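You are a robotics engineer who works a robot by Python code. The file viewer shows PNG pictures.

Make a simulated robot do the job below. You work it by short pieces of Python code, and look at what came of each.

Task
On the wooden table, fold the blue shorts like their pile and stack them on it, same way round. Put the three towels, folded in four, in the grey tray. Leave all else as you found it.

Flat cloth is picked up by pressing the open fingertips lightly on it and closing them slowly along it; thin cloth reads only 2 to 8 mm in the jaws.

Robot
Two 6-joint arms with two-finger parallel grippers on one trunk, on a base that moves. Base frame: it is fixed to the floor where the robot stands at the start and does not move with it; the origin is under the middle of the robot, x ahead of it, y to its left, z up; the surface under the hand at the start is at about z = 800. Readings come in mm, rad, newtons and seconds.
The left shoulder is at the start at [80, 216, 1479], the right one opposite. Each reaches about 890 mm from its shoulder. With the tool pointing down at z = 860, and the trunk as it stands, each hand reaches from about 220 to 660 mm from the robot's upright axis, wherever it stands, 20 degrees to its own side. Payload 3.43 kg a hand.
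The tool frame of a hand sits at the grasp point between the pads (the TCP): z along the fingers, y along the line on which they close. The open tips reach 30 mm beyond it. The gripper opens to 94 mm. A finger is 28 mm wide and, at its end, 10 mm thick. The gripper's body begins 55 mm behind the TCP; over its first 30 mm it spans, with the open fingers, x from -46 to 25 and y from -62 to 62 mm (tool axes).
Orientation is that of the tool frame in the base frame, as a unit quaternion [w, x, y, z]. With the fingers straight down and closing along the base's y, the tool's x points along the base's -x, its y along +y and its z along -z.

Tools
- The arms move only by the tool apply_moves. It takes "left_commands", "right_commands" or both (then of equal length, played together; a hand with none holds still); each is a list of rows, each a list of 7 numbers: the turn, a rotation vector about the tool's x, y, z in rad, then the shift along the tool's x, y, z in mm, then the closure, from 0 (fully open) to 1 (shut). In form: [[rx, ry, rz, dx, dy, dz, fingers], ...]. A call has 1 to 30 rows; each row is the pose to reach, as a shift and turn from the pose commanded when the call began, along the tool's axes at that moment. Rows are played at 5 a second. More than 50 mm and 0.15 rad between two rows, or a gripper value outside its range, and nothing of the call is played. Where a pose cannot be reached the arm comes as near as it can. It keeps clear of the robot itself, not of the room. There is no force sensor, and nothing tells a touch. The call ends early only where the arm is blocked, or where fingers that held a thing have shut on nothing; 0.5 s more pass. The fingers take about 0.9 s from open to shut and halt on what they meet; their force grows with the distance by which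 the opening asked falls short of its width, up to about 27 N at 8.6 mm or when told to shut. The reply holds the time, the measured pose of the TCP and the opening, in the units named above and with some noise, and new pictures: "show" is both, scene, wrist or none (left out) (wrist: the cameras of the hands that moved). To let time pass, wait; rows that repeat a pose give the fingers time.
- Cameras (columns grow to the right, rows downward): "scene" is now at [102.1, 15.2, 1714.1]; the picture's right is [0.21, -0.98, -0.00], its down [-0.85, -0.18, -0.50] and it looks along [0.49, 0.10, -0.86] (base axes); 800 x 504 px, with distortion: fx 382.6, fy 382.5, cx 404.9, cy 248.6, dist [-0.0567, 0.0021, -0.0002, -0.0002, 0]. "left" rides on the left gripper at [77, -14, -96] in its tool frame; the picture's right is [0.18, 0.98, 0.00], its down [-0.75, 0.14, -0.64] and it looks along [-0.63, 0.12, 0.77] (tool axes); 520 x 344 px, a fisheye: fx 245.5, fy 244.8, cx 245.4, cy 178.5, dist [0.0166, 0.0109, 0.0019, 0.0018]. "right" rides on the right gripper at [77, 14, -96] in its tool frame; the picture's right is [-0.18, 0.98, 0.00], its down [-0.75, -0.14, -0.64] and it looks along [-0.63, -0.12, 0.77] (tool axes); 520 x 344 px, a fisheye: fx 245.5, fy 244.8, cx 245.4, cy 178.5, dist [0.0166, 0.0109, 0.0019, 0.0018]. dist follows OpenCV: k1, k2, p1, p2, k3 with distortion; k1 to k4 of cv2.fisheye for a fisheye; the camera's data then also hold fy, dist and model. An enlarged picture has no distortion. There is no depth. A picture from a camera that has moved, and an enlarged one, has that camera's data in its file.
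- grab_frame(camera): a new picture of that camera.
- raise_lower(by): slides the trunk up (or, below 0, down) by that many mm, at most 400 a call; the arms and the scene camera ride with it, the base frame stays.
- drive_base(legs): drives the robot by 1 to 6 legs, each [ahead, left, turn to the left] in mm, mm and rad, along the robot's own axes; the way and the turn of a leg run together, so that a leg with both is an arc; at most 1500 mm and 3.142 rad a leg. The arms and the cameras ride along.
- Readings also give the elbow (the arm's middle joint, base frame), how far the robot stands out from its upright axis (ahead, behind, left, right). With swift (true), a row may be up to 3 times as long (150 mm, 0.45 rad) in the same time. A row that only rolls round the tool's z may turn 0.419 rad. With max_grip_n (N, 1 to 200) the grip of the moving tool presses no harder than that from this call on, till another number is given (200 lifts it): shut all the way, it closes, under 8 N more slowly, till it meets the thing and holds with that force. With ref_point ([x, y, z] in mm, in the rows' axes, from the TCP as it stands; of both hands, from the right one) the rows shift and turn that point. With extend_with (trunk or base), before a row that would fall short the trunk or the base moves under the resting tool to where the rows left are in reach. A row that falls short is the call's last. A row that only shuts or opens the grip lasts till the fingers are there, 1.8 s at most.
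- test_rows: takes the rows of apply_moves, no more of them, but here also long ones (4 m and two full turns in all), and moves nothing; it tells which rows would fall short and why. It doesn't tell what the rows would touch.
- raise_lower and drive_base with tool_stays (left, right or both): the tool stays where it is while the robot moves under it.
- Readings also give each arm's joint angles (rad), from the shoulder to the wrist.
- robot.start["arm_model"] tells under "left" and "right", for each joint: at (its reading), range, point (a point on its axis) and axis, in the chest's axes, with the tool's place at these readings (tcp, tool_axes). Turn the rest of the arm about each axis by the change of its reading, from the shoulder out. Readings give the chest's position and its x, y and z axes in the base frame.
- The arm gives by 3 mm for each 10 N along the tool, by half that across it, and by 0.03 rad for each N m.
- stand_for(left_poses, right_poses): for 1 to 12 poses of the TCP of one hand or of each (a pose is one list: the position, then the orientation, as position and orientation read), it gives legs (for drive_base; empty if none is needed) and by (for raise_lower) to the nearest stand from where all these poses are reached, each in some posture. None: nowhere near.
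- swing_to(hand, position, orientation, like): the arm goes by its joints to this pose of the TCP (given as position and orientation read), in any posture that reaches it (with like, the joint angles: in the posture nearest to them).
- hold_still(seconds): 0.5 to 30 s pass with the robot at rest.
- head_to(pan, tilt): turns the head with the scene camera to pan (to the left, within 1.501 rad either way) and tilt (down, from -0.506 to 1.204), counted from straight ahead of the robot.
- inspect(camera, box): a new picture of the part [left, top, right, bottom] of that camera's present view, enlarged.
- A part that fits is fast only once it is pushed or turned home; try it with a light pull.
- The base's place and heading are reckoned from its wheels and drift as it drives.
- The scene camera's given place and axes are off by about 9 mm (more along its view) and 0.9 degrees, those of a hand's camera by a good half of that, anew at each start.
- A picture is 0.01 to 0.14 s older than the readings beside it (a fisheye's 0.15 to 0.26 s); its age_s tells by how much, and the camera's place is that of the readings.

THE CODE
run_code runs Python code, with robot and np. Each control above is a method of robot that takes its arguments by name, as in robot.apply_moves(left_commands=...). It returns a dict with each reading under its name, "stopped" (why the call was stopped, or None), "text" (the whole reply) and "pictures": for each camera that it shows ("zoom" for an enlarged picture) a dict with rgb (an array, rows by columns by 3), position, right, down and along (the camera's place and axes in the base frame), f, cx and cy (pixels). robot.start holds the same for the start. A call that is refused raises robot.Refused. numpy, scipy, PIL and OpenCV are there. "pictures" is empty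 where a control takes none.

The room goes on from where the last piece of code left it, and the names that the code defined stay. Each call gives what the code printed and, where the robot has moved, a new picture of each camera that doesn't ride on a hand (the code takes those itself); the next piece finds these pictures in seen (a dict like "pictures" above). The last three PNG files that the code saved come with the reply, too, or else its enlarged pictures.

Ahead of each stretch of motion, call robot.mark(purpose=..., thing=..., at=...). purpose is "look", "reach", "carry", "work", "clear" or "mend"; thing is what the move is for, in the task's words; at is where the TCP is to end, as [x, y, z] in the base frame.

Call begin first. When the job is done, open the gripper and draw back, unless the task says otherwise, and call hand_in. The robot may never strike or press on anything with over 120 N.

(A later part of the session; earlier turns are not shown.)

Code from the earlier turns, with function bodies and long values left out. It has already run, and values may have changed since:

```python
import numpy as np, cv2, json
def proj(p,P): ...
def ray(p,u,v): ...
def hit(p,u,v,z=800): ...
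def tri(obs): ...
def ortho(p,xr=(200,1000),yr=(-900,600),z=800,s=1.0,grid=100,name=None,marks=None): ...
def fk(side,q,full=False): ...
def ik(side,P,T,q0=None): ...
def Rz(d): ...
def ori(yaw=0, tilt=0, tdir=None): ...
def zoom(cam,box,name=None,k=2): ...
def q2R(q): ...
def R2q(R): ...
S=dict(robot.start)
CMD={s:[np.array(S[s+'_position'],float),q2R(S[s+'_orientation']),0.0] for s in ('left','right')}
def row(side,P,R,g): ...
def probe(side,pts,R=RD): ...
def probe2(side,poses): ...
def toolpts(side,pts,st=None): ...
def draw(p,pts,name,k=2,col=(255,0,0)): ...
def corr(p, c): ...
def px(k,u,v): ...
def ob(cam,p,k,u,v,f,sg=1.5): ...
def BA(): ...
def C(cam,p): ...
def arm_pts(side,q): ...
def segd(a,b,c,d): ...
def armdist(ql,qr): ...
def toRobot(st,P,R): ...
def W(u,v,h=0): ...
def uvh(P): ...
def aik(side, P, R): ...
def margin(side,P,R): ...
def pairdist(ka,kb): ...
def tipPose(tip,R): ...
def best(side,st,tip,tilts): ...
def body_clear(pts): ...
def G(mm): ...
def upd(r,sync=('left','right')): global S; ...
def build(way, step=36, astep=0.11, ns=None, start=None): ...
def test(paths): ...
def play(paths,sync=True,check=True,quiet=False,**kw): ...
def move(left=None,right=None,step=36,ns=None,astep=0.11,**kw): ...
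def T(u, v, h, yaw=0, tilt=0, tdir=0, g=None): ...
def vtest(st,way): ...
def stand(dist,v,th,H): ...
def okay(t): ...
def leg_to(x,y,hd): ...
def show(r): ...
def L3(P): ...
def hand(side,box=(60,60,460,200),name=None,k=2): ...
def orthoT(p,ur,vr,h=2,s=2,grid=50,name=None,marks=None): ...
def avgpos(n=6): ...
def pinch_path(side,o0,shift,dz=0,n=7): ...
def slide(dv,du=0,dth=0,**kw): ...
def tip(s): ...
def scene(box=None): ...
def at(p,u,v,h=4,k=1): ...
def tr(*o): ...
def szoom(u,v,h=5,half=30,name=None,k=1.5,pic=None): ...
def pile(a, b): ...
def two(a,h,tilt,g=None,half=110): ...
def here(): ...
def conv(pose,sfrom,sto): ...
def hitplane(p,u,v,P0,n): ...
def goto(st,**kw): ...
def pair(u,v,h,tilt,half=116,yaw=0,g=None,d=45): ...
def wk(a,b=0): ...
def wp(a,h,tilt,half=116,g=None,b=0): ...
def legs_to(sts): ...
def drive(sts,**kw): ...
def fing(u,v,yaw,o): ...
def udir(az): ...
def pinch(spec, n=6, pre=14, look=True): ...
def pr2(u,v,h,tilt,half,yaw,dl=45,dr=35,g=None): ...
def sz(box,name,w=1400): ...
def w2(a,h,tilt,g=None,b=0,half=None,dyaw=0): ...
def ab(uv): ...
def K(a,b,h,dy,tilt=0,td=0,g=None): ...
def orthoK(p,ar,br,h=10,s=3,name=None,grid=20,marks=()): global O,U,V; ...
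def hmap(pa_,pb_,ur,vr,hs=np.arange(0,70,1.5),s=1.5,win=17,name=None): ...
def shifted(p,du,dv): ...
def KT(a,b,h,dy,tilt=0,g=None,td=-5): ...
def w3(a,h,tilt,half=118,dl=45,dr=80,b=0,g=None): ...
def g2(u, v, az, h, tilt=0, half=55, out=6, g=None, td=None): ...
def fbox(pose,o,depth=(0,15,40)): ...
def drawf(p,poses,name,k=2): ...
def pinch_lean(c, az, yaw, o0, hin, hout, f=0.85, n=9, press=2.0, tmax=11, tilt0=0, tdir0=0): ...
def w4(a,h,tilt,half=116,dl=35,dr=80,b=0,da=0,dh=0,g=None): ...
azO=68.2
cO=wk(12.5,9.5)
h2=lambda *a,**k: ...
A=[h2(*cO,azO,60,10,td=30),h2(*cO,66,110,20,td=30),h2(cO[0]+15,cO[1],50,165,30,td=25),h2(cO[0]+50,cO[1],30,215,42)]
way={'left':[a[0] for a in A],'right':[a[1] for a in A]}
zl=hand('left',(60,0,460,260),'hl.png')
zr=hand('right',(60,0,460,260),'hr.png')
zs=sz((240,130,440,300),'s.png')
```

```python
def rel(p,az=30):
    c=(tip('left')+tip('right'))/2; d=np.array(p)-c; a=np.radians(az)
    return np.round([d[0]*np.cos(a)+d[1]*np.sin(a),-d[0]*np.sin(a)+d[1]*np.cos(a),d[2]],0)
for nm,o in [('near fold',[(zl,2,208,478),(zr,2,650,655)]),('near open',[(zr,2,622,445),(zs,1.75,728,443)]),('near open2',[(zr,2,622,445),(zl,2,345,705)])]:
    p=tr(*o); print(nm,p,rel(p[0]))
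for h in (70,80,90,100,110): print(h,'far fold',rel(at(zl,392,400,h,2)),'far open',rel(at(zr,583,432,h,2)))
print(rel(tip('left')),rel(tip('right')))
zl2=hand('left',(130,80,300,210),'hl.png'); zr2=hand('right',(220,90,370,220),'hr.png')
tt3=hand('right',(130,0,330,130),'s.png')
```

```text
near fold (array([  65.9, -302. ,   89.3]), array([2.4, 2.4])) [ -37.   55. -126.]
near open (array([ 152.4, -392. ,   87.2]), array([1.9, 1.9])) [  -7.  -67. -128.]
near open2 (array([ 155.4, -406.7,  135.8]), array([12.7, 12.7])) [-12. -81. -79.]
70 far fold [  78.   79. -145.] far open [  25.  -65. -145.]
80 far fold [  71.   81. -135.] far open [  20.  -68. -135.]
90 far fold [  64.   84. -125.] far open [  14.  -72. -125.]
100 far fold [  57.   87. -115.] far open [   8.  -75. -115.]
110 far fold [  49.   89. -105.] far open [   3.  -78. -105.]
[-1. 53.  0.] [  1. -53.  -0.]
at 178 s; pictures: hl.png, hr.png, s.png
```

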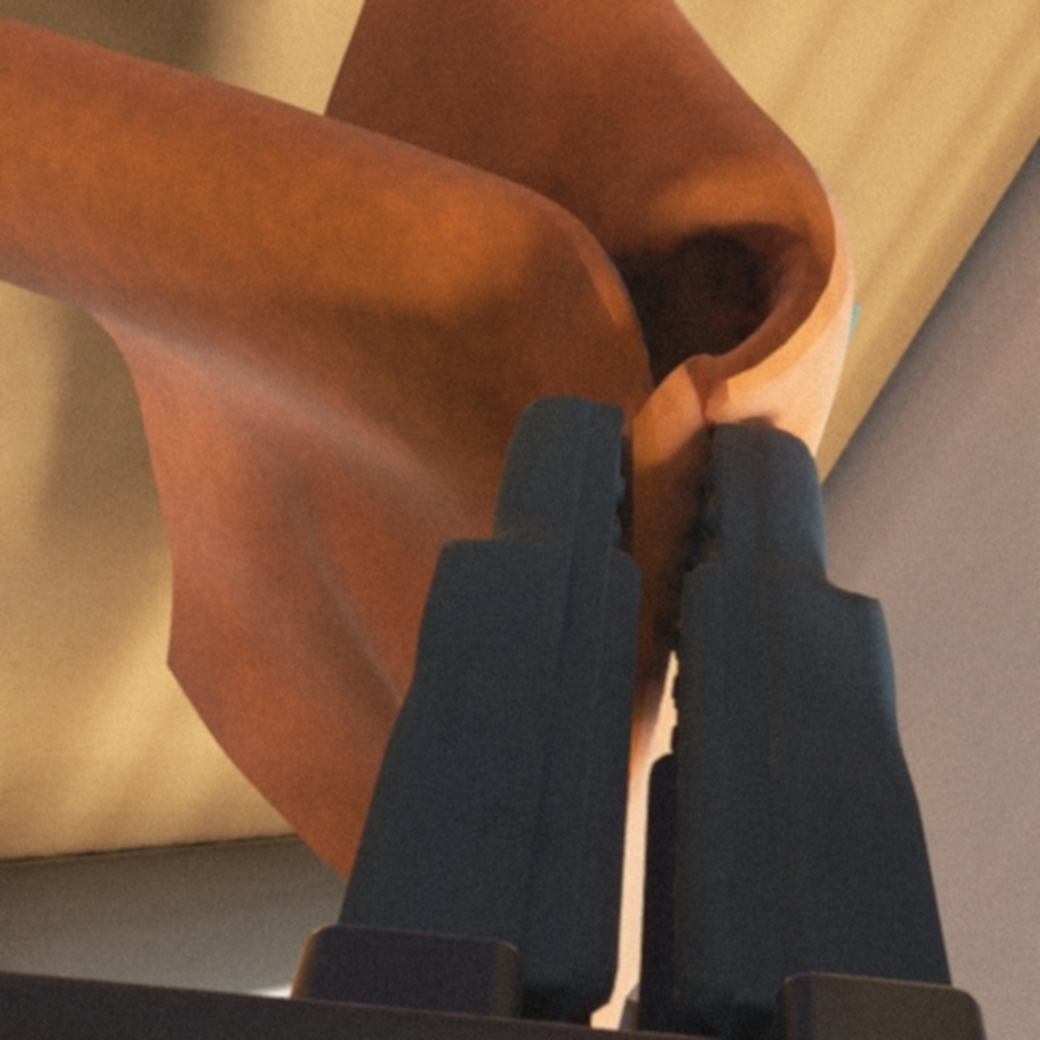

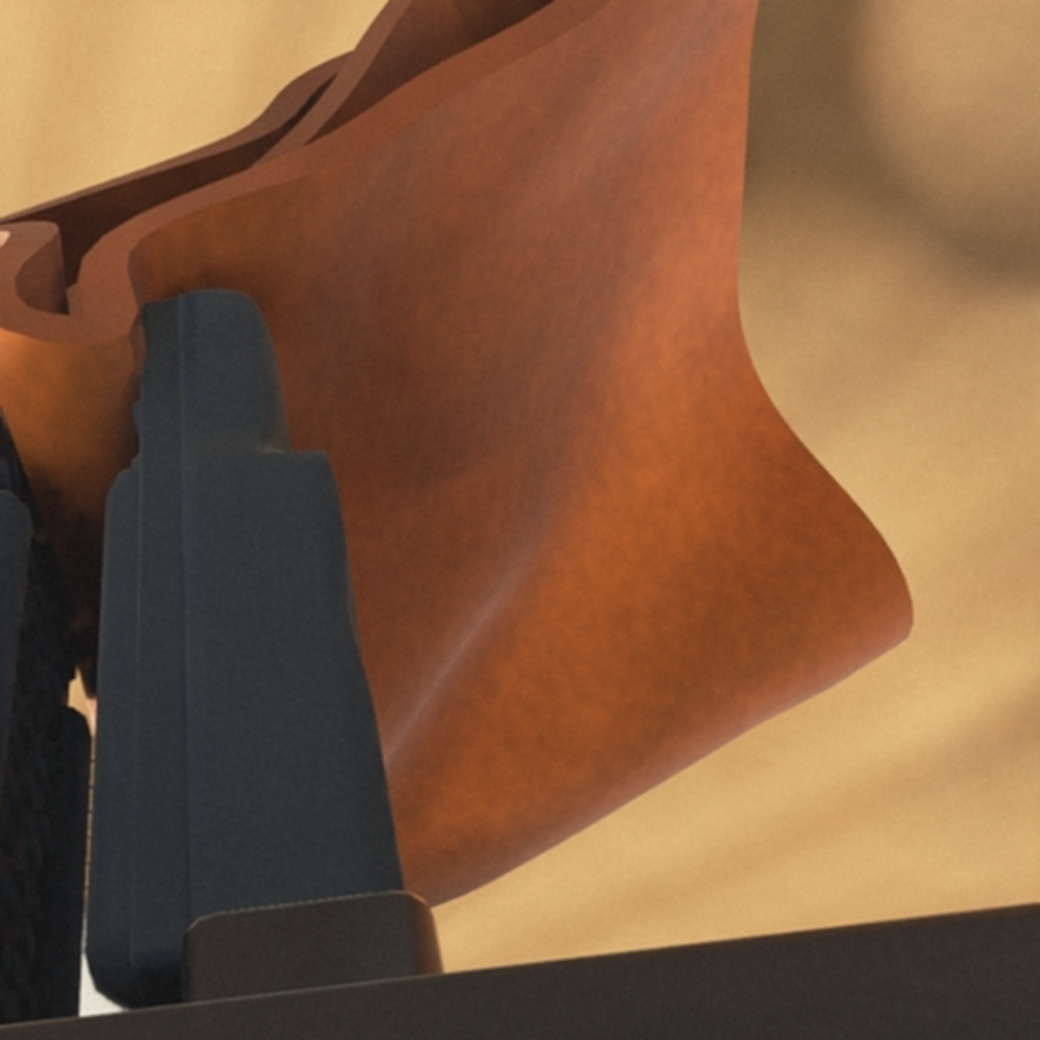

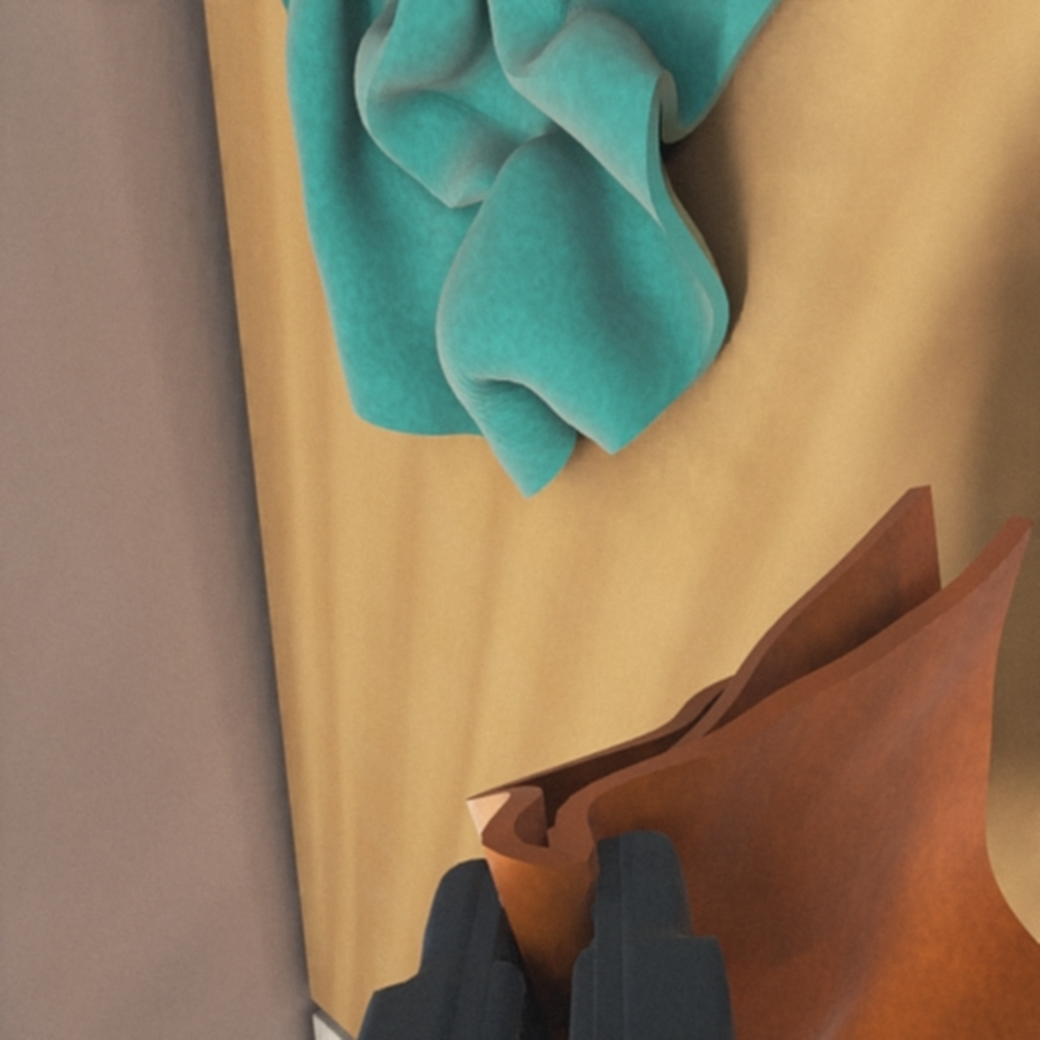

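```python
print(here())
stY=stand(178,-555,-15,1360)
def drape(v,h0=5,tl=(50,60,62,60,54,46,38),ue=297):
    return [h2(290,v+45,0,h0+212,tl[0]),h2(395,v+3,0,h0+190,tl[1]),h2(420,v,0,h0+150,tl[2]),h2(395,v,0,h0+122,tl[3]),h2(358,v,0,h0+92,tl[4]),h2(322,v,0,h0+55,tl[5]),h2(ue,v,0,h0+20,tl[6])]
for tl in [(50,60,62,60,54,46,38),(50,60,66,64,56,44,32)]:
    A=drape(-787,tl=tl); way={'left':[a[0] for a in A],'right':[a[1] for a in A]}
    print(vtest(stY,way))
```

```text
(165.7, -233.7, np.float64(0.2291831180523293), 1359.9)
every row is in reach
every row is in reach
at 178 s; pictures: scene
```

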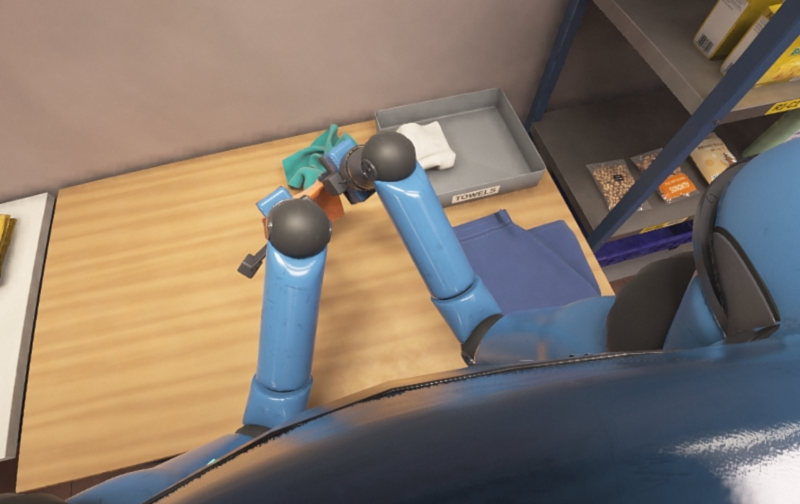

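```python
A=drape(-780,tl=(50,60,66,64,56,44,32))
robot.mark(purpose='carry',thing='orange towel',at=L3(A[-1][0][0]))
r=drive([stY]); print(tip('left'),tip('right'))
r=robot.head_to(pan=-0.1,tilt=1.0); upd(r)
zs=sz((250,60,600,300),'s.png')
```

```text
None base [-407. -549.] -14.7 H 1359.9 t 180.1
[ 106.75737807 -618.02763665  215.36553614] [ 126.14220715 -722.16433968  214.46776875]
at 182 s; pictures: scene, s.png
```

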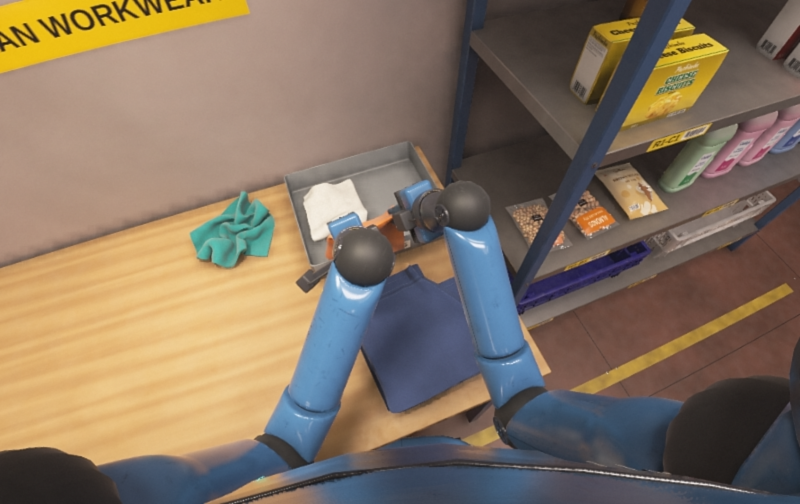

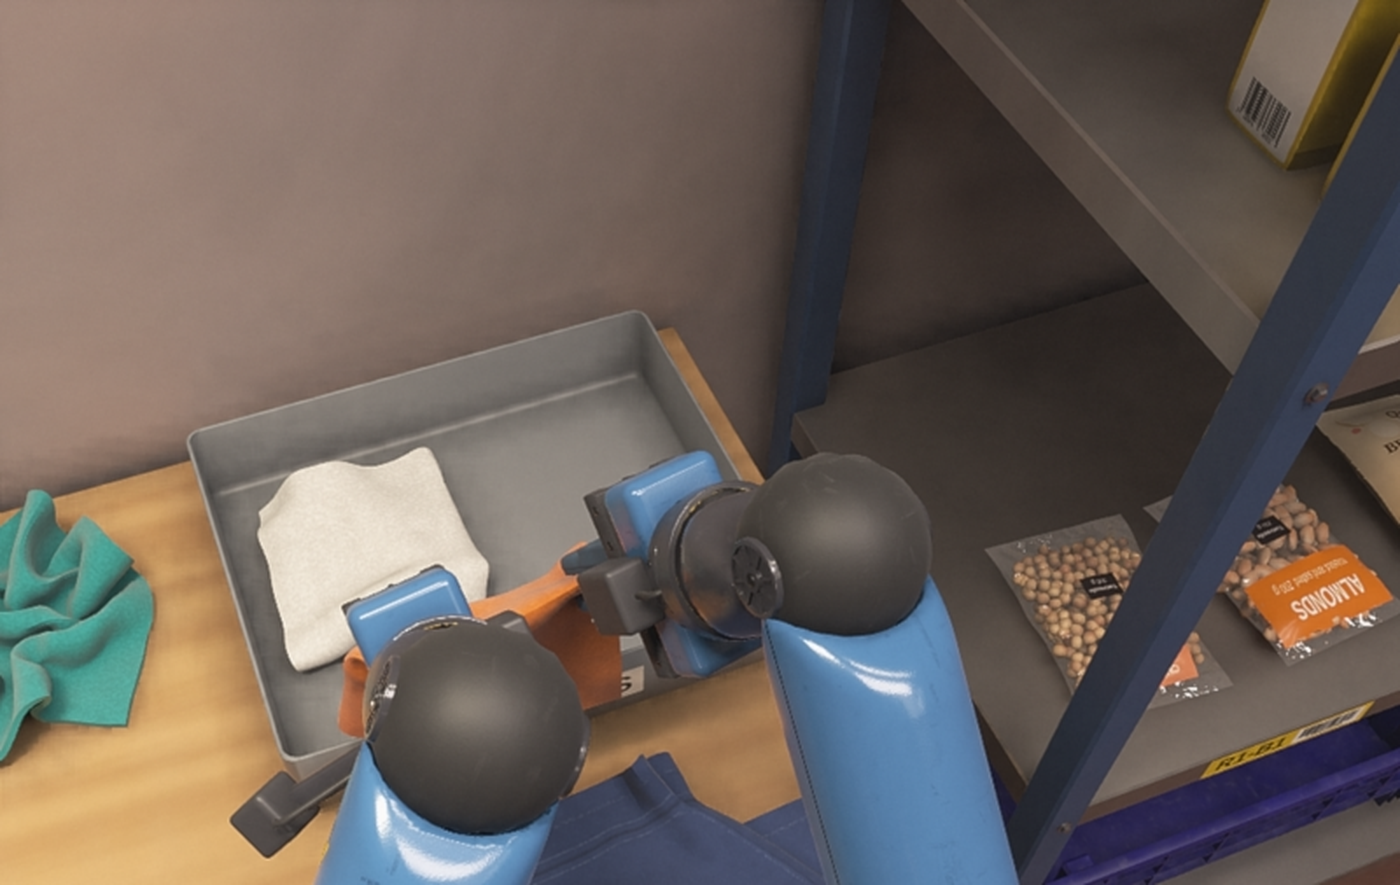

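```python
for q,h in [((188,438),70),((640,312),70),((283,758),70),((640,372),5),((215,492),5),((675,329),2),((298,670),8),((488,575),15),((428,447),12),((260,510),12)]: print(q,at(zs,*q,h,1.75))
print([k for k in S.keys()])
for k in S:
    if 'elbow' in k: print(k,np.round(uvh(S[k])))
# shelf front-left post, left edge
for h in (0,-50,-100): print(h,at(zs,1030,785,h,1.75),at(zs,793,415,h,1.75))
print(tr((zs,1.75,1030,785),) if False else '')
```

```text
(188, 438) [ 452. -527.   70.]
(640, 312) [ 458. -878.   70.]
(283, 758) [ 165. -531.   70.]
(640, 372) [ 460. -879.    5.]
(215, 492) [ 456. -530.    5.]
(675, 329) [ 500. -926.    2.]
(298, 670) [ 271. -552.    8.]
(488, 575) [ 298. -700.   15.]
(428, 447) [ 436. -694.   12.]
(260, 510) [ 420. -559.   12.]
['stopped', 'text', 'clock', 'left_position', 'left_orientation', 'left_opening', 'left_joint angles', 'left_elbow', 'right_position', 'right_orientation', 'right_opening', 'right_joint angles', 'right_elbow', 'trunk travel left (down, up)', 'robot x, y, heading', 'stands out', 'chest position', 'chest axes', 'head pan, tilt', 'pictures', 'arm_model', "left joints allow a turn about the tool's z of", "right joints allow a turn about the tool's z of"]
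left_elbow [-224. -421.  206.]
right_elbow [-289. -777.  211.]
0 [  14. -986.    0.] [ 377. -978.    0.]
-50 [   34. -1011.   -50.] [  419. -1003.   -50.]
-100 [   54. -1037.  -100.] [  462. -1027.  -100.]
at 182 s; pictures: none, as the robot has not moved
```

```python
A=drape(-779,tl=(50,60,66,64,56,44,31),ue=294)
A[-1]=h2(294,-779,0,28,31)
way={'left':[a[0] for a in A[:3]],'right':[a[1] for a in A[:3]]}
r=move(**way,step=34)
print([np.round(uvh(S[k])) for k in ('left_elbow','right_elbow')])
zl=hand('left',(60,0,460,260),'hl.png'); zr=hand('right',(60,0,460,260),'hr.png'); zs=sz((300,110,480,260),'s.png')
```

```text
left rows 12 uvh [ 393.3 -723.9  167.4] err [ 0.4 -1.1  0.3] ang 0.006 open 7.8 t 185.4
right rows 12 uvh [ 393.3 -835.8  166.6] err [ 0.5 -0.7 -0.5] ang 0.005 open 10.3 t 185.4
[array([ -47., -523.,  326.]), array([ -96., -817.,  344.])]
at 186 s; pictures: scene, hl.png, hr.png, s.png
```

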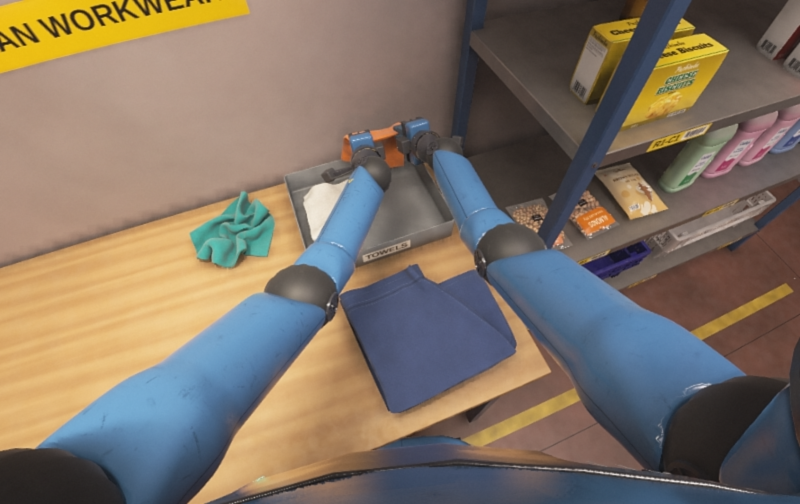

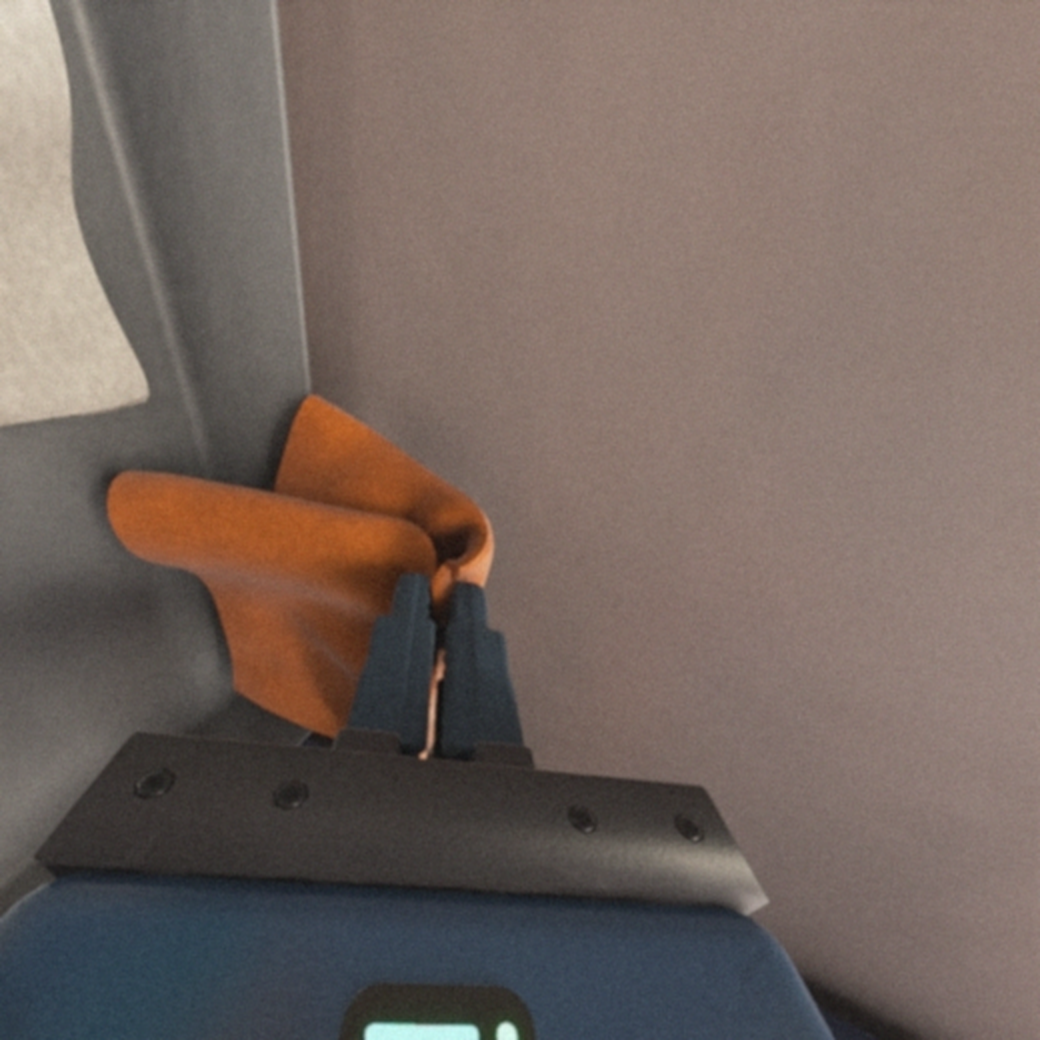

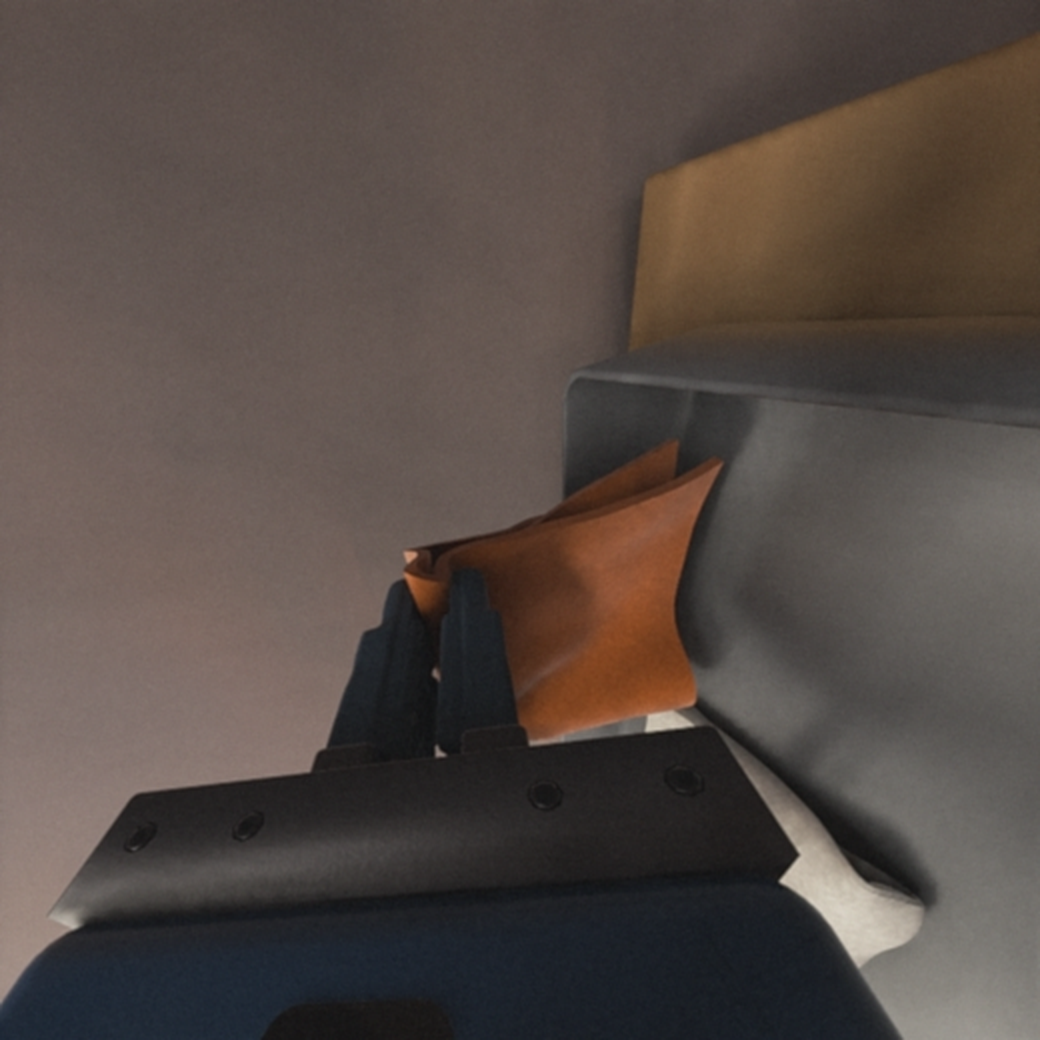

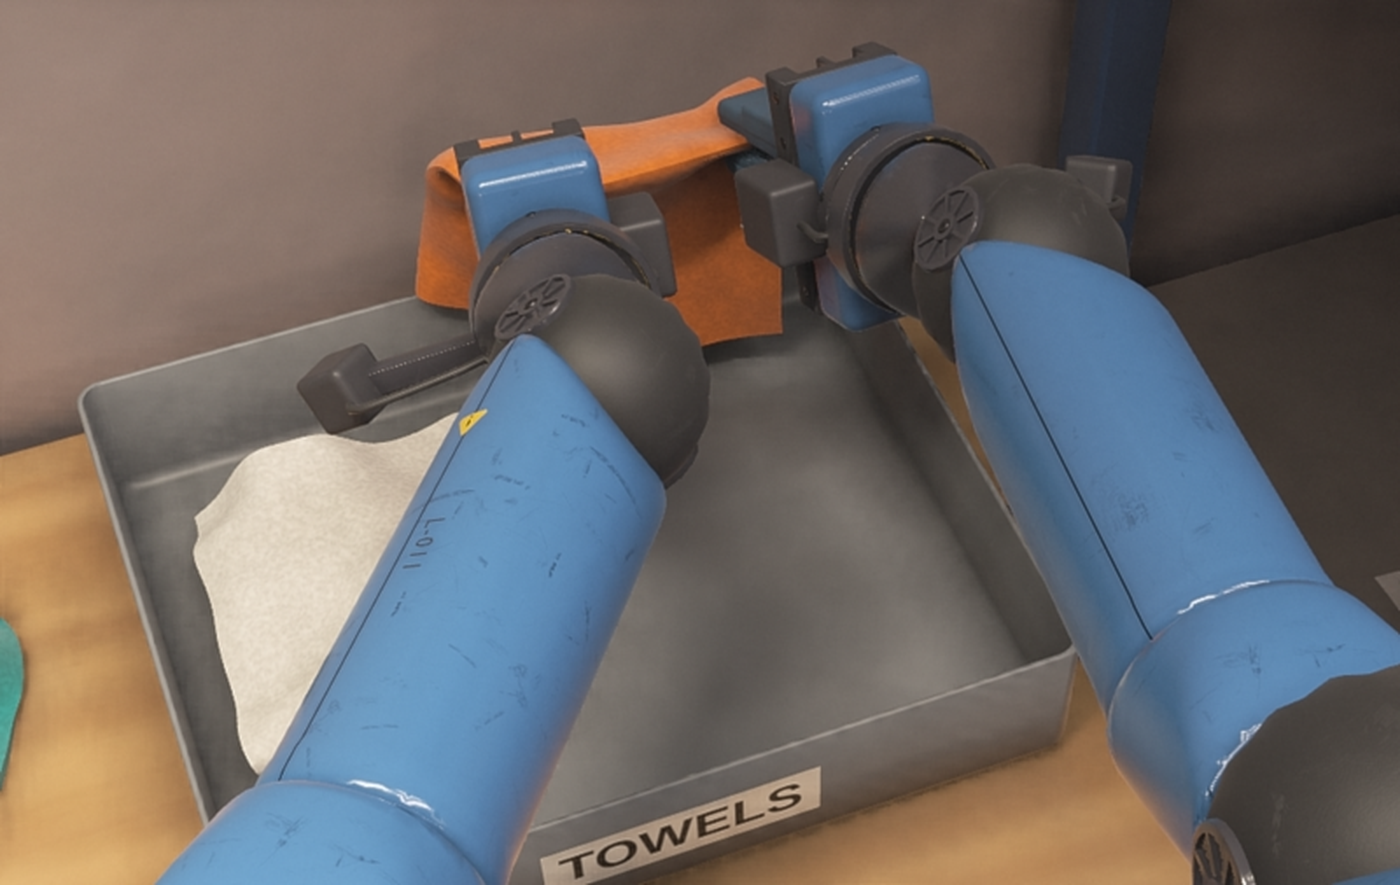

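```python
for nm,o in [('near fold',[(zl,2,112,490),(zr,2,695,700)]),('near open',[(zr,2,720,462),(zs,1.75,781,334)]),('far fold',[(zl,2,313,397),(zs,1.75,418,298)])]:
    p=tr(*o); print(nm,p,rel(p[0],0))
```

```text
near fold (array([ 397.8, -718.8,   26.9]), array([1.1, 1.1])) [ -23.   61. -128.]
near open (array([ 419.4, -845.4,   27.1]), array([2.1, 2.1])) [  -1.  -66. -128.]
far fold (array([ 446.8, -681.7,   81.4]), array([1.2, 1.2])) [ 26.  98. -73.]
at 186 s; pictures: none, as the robot has not moved
```

```python
v_=-781
A=[h2(408,v_,0,137,66),h2(378,v_,0,124,62),h2(335,v_,0,98,52),h2(295,v_,0,62,40),h2(264,v_,0,27,27)]
way={'left':[a[0] for a in A],'right':[a[1] for a in A]}
pa=build(way,step=20); t=test(pa); print(okay(t),len(pa['left']))
def low(P,R):
    return [np.round(uvh(P+R@np.array([x,y,z]))) for x in (25,-46) for y in (62,-62) for z in (-55,-85)]
for e in pa['right'][-7::2]: print(sorted([q.tolist() for q in low(e[0],e[1])],key=lambda q:q[2])[:3])
if okay(t):
    robot.mark(purpose='carry',thing='orange towel',at=L3(A[-1][0][0]))
    n=len(pa['left']); k=9
    r=play({s:pa[s][:k] for s in pa},sync=False)
    zl=hand('left',(60,0,460,260),'hl.png'); zr=hand('right',(60,0,460,260),'hr.png')
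else: print(t)
```

```text
True 13
[[232.0, -868.0, 100.0], [226.0, -797.0, 104.0], [209.0, -871.0, 118.0]]
[[206.0, -868.0, 90.0], [201.0, -797.0, 95.0], [185.0, -871.0, 111.0]]
[[184.0, -868.0, 80.0], [180.0, -797.0, 86.0], [167.0, -871.0, 104.0]]
[[172.0, -868.0, 72.0], [168.0, -797.0, 78.0], [158.0, -871.0, 98.0]]
left rows 9 uvh [ 285.4 -724.8   95.7] err [-1.3  0.2 -0.1] ang 0.009 open 7.6 t 188.5
right rows 9 uvh [ 286.4 -837.1   96. ] err [-0.3  0.   0.2] ang 0.006 open 10.1 t 188.5
at 188 s; pictures: scene, hl.png, hr.png
```

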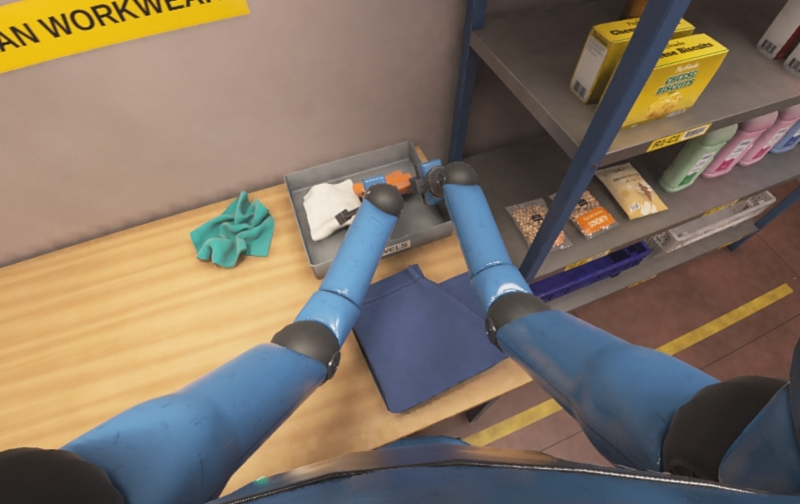

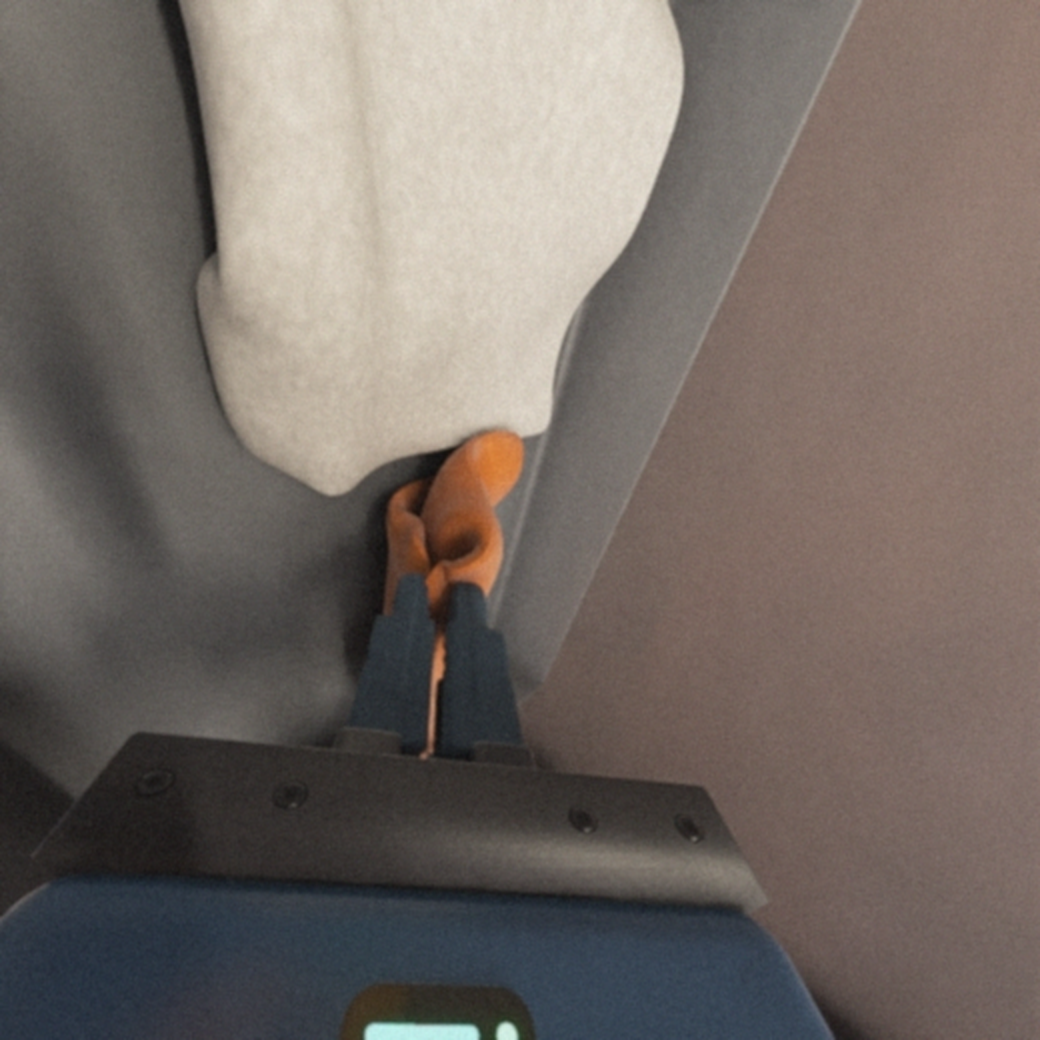

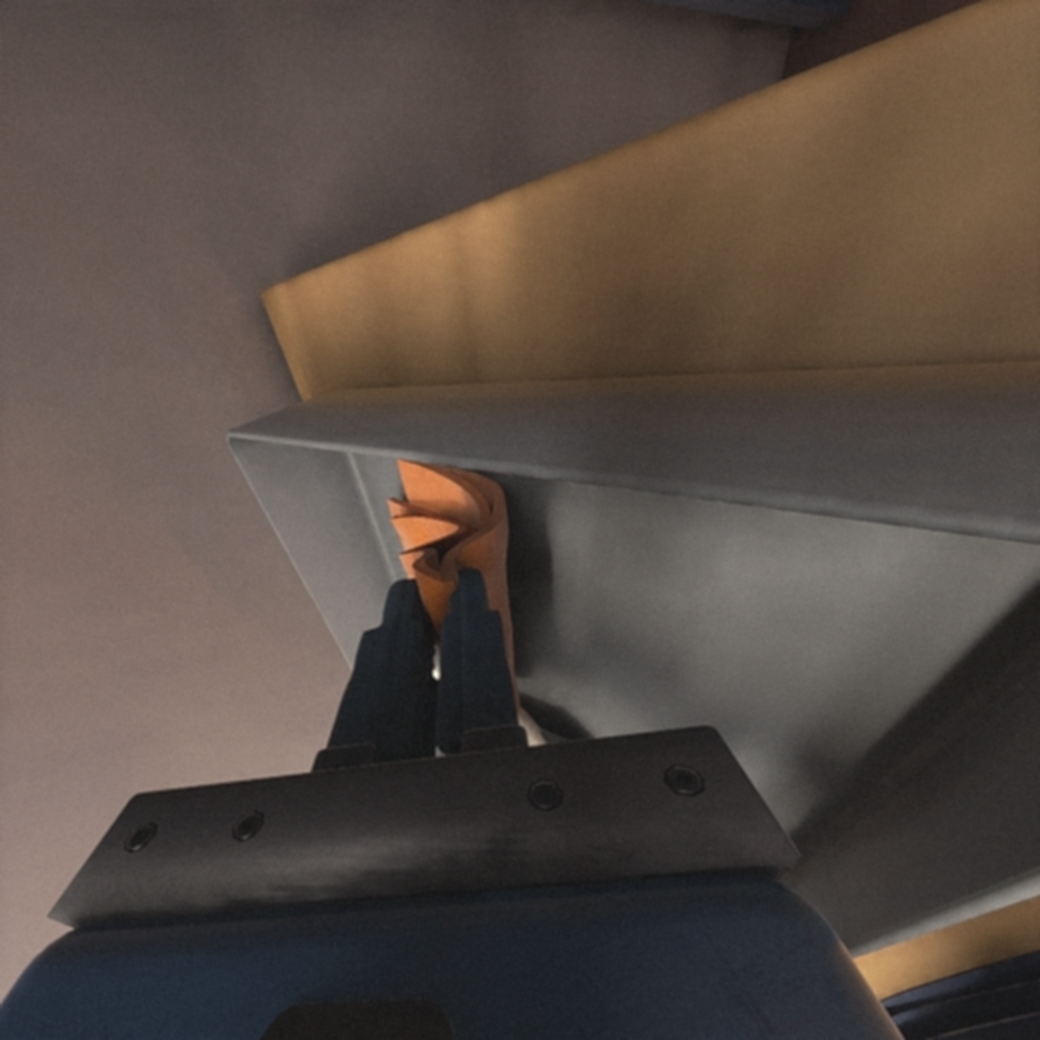

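```python
A=[h2(283,-780,0,50,33),h2(264,-780,0,27,23)]
way={'left':[a[0] for a in A],'right':[a[1] for a in A]}
pa=build(way,step=16); t=test(pa); print(okay(t),len(pa['left']))
for e in pa['right'][-3:]: print(sorted([q.tolist() for q in low(e[0],e[1])],key=lambda q:q[2])[:3])
if okay(t):
    r=play(pa)
    zl=hand('left',(60,0,460,260),'hl.png'); zr=hand('right',(60,0,460,260),'hr.png'); zs=sz((300,130,480,260),'s.png')
else: print(t)
```

```text
True 4
[[186.0, -867.0, 85.0], [182.0, -796.0, 91.0], [170.0, -870.0, 110.0]]
[[179.0, -867.0, 81.0], [175.0, -796.0, 87.0], [165.0, -870.0, 108.0]]
[[175.0, -867.0, 78.0], [172.0, -796.0, 85.0], [163.0, -870.0, 106.0]]
left rows 4 uvh [ 252.8 -723.5   55.1] err [0.5 0.3 0.6] ang 0.010 open 7.3 t 189.8
right rows 4 uvh [ 251.9 -835.4   54.2] err [-0.3  0.7 -0.3] ang 0.010 open 9.9 t 189.8
at 190 s; pictures: scene, hl.png, hr.png, s.png
```

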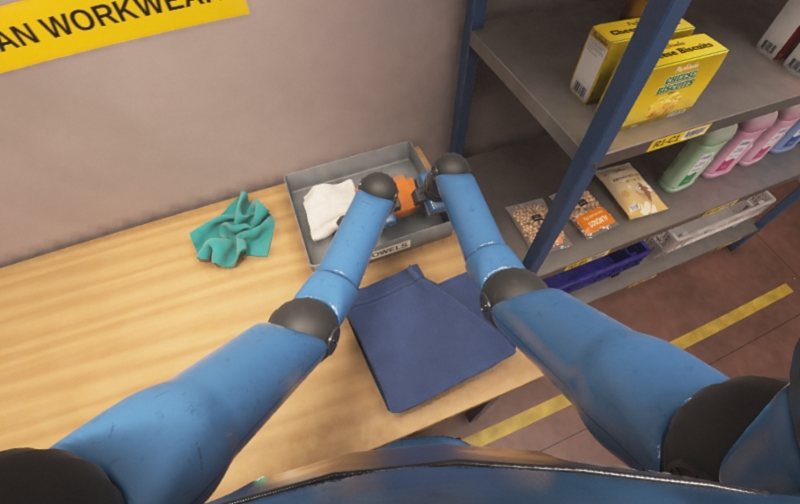

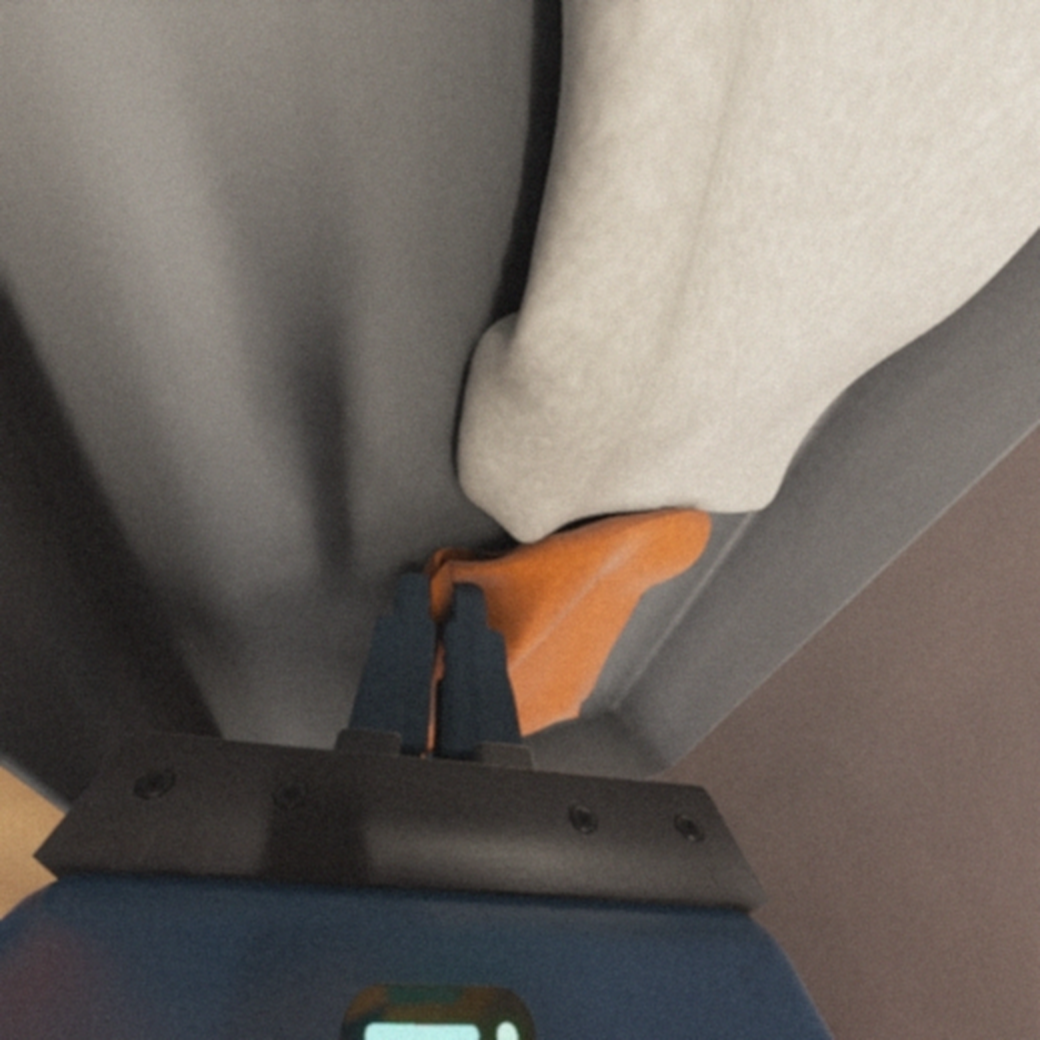

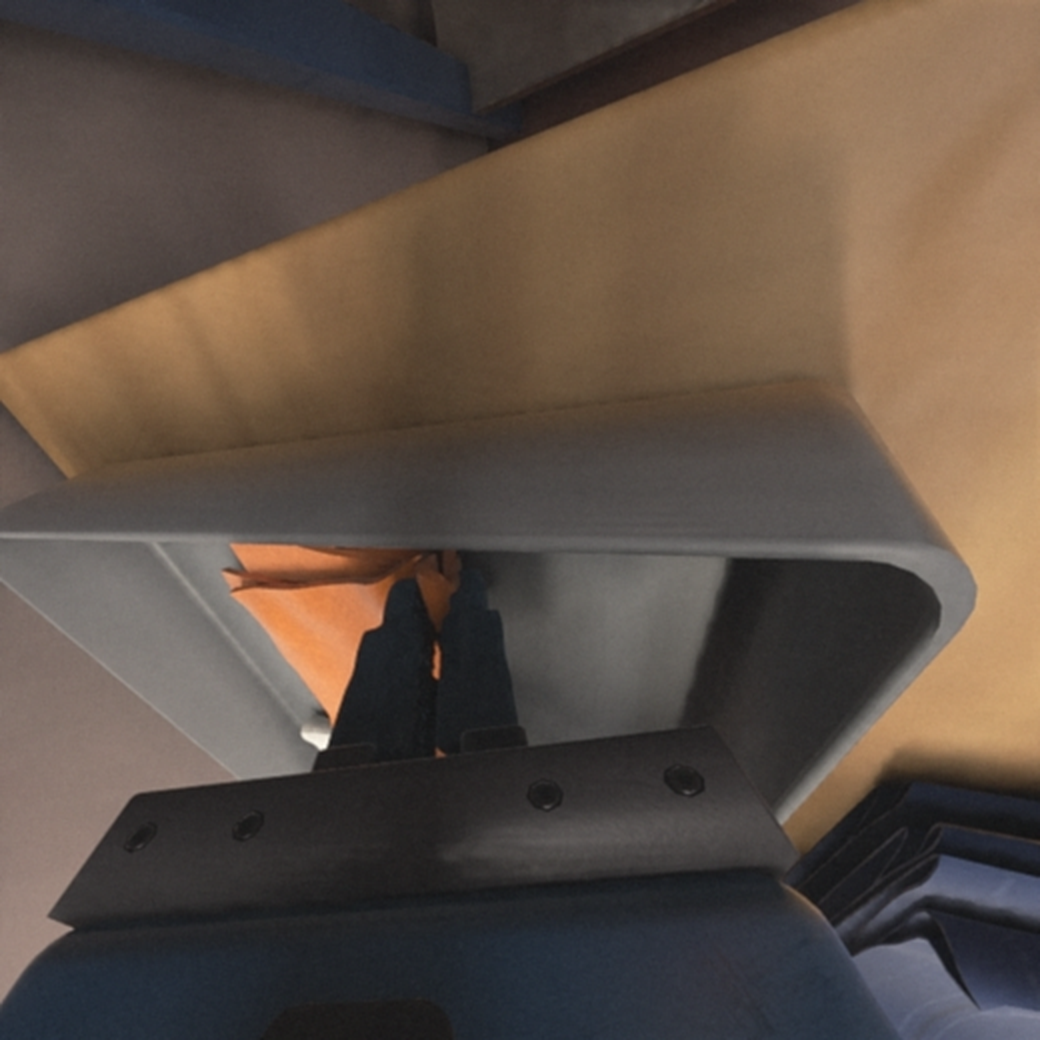

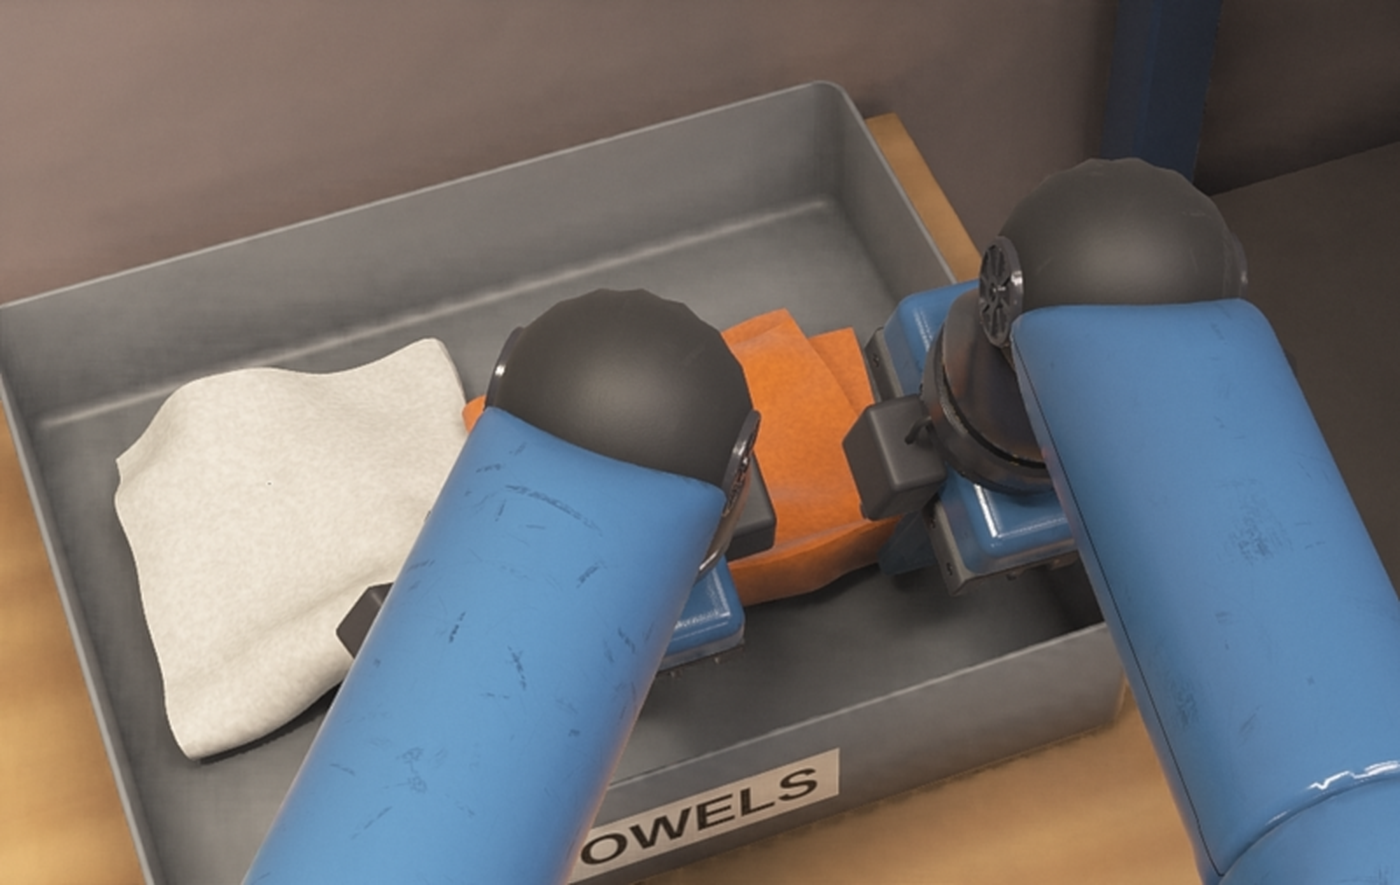

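```python
A=[g2(252,-780,0,30,22,half=53,g=G(52)),g2(246,-778,0,60,22,half=53,g=G(64)),g2(235,-740,0,110,30,half=55,g=G(64))]
way={'left':[a[0] for a in A],'right':[a[1] for a in A]}
pa=build(way,step=28,ns=[4,0,0]); t=test(pa); print(okay(t),len(pa['left']))
for e in pa['right'][2:6]: print(sorted([q.tolist() for q in low(e[0],e[1])],key=lambda q:q[2])[:2])
if okay(t):
    robot.mark(purpose='clear',thing='orange towel',at=L3(A[-1][0][0]))
    r=play(pa)
    zl=hand('left',(60,0,460,260),'hl.png'); zr=hand('right',(60,0,460,260),'hr.png'); zs=sz((290,130,470,260),'s.png')
else: print(t)
```

```text
True 9
[[167.0, -866.0, 81.0], [164.0, -796.0, 88.0]]
[[164.0, -867.0, 83.0], [161.0, -796.0, 90.0]]
[[161.0, -866.0, 94.0], [158.0, -796.0, 101.0]]
[[158.0, -865.0, 113.0], [155.0, -794.0, 120.0]]
left rows 9 uvh [ 219.5 -681.3  134.1] err [-0.5  0.6 -1.7] ang 0.012 open 64.5 t 192.6
right rows 9 uvh [ 220.3 -799.1  136.2] err [ 0.2 -1.   0.4] ang 0.005 open 63.8 t 192.6
at 193 s; pictures: scene, hl.png, hr.png, s.png
```

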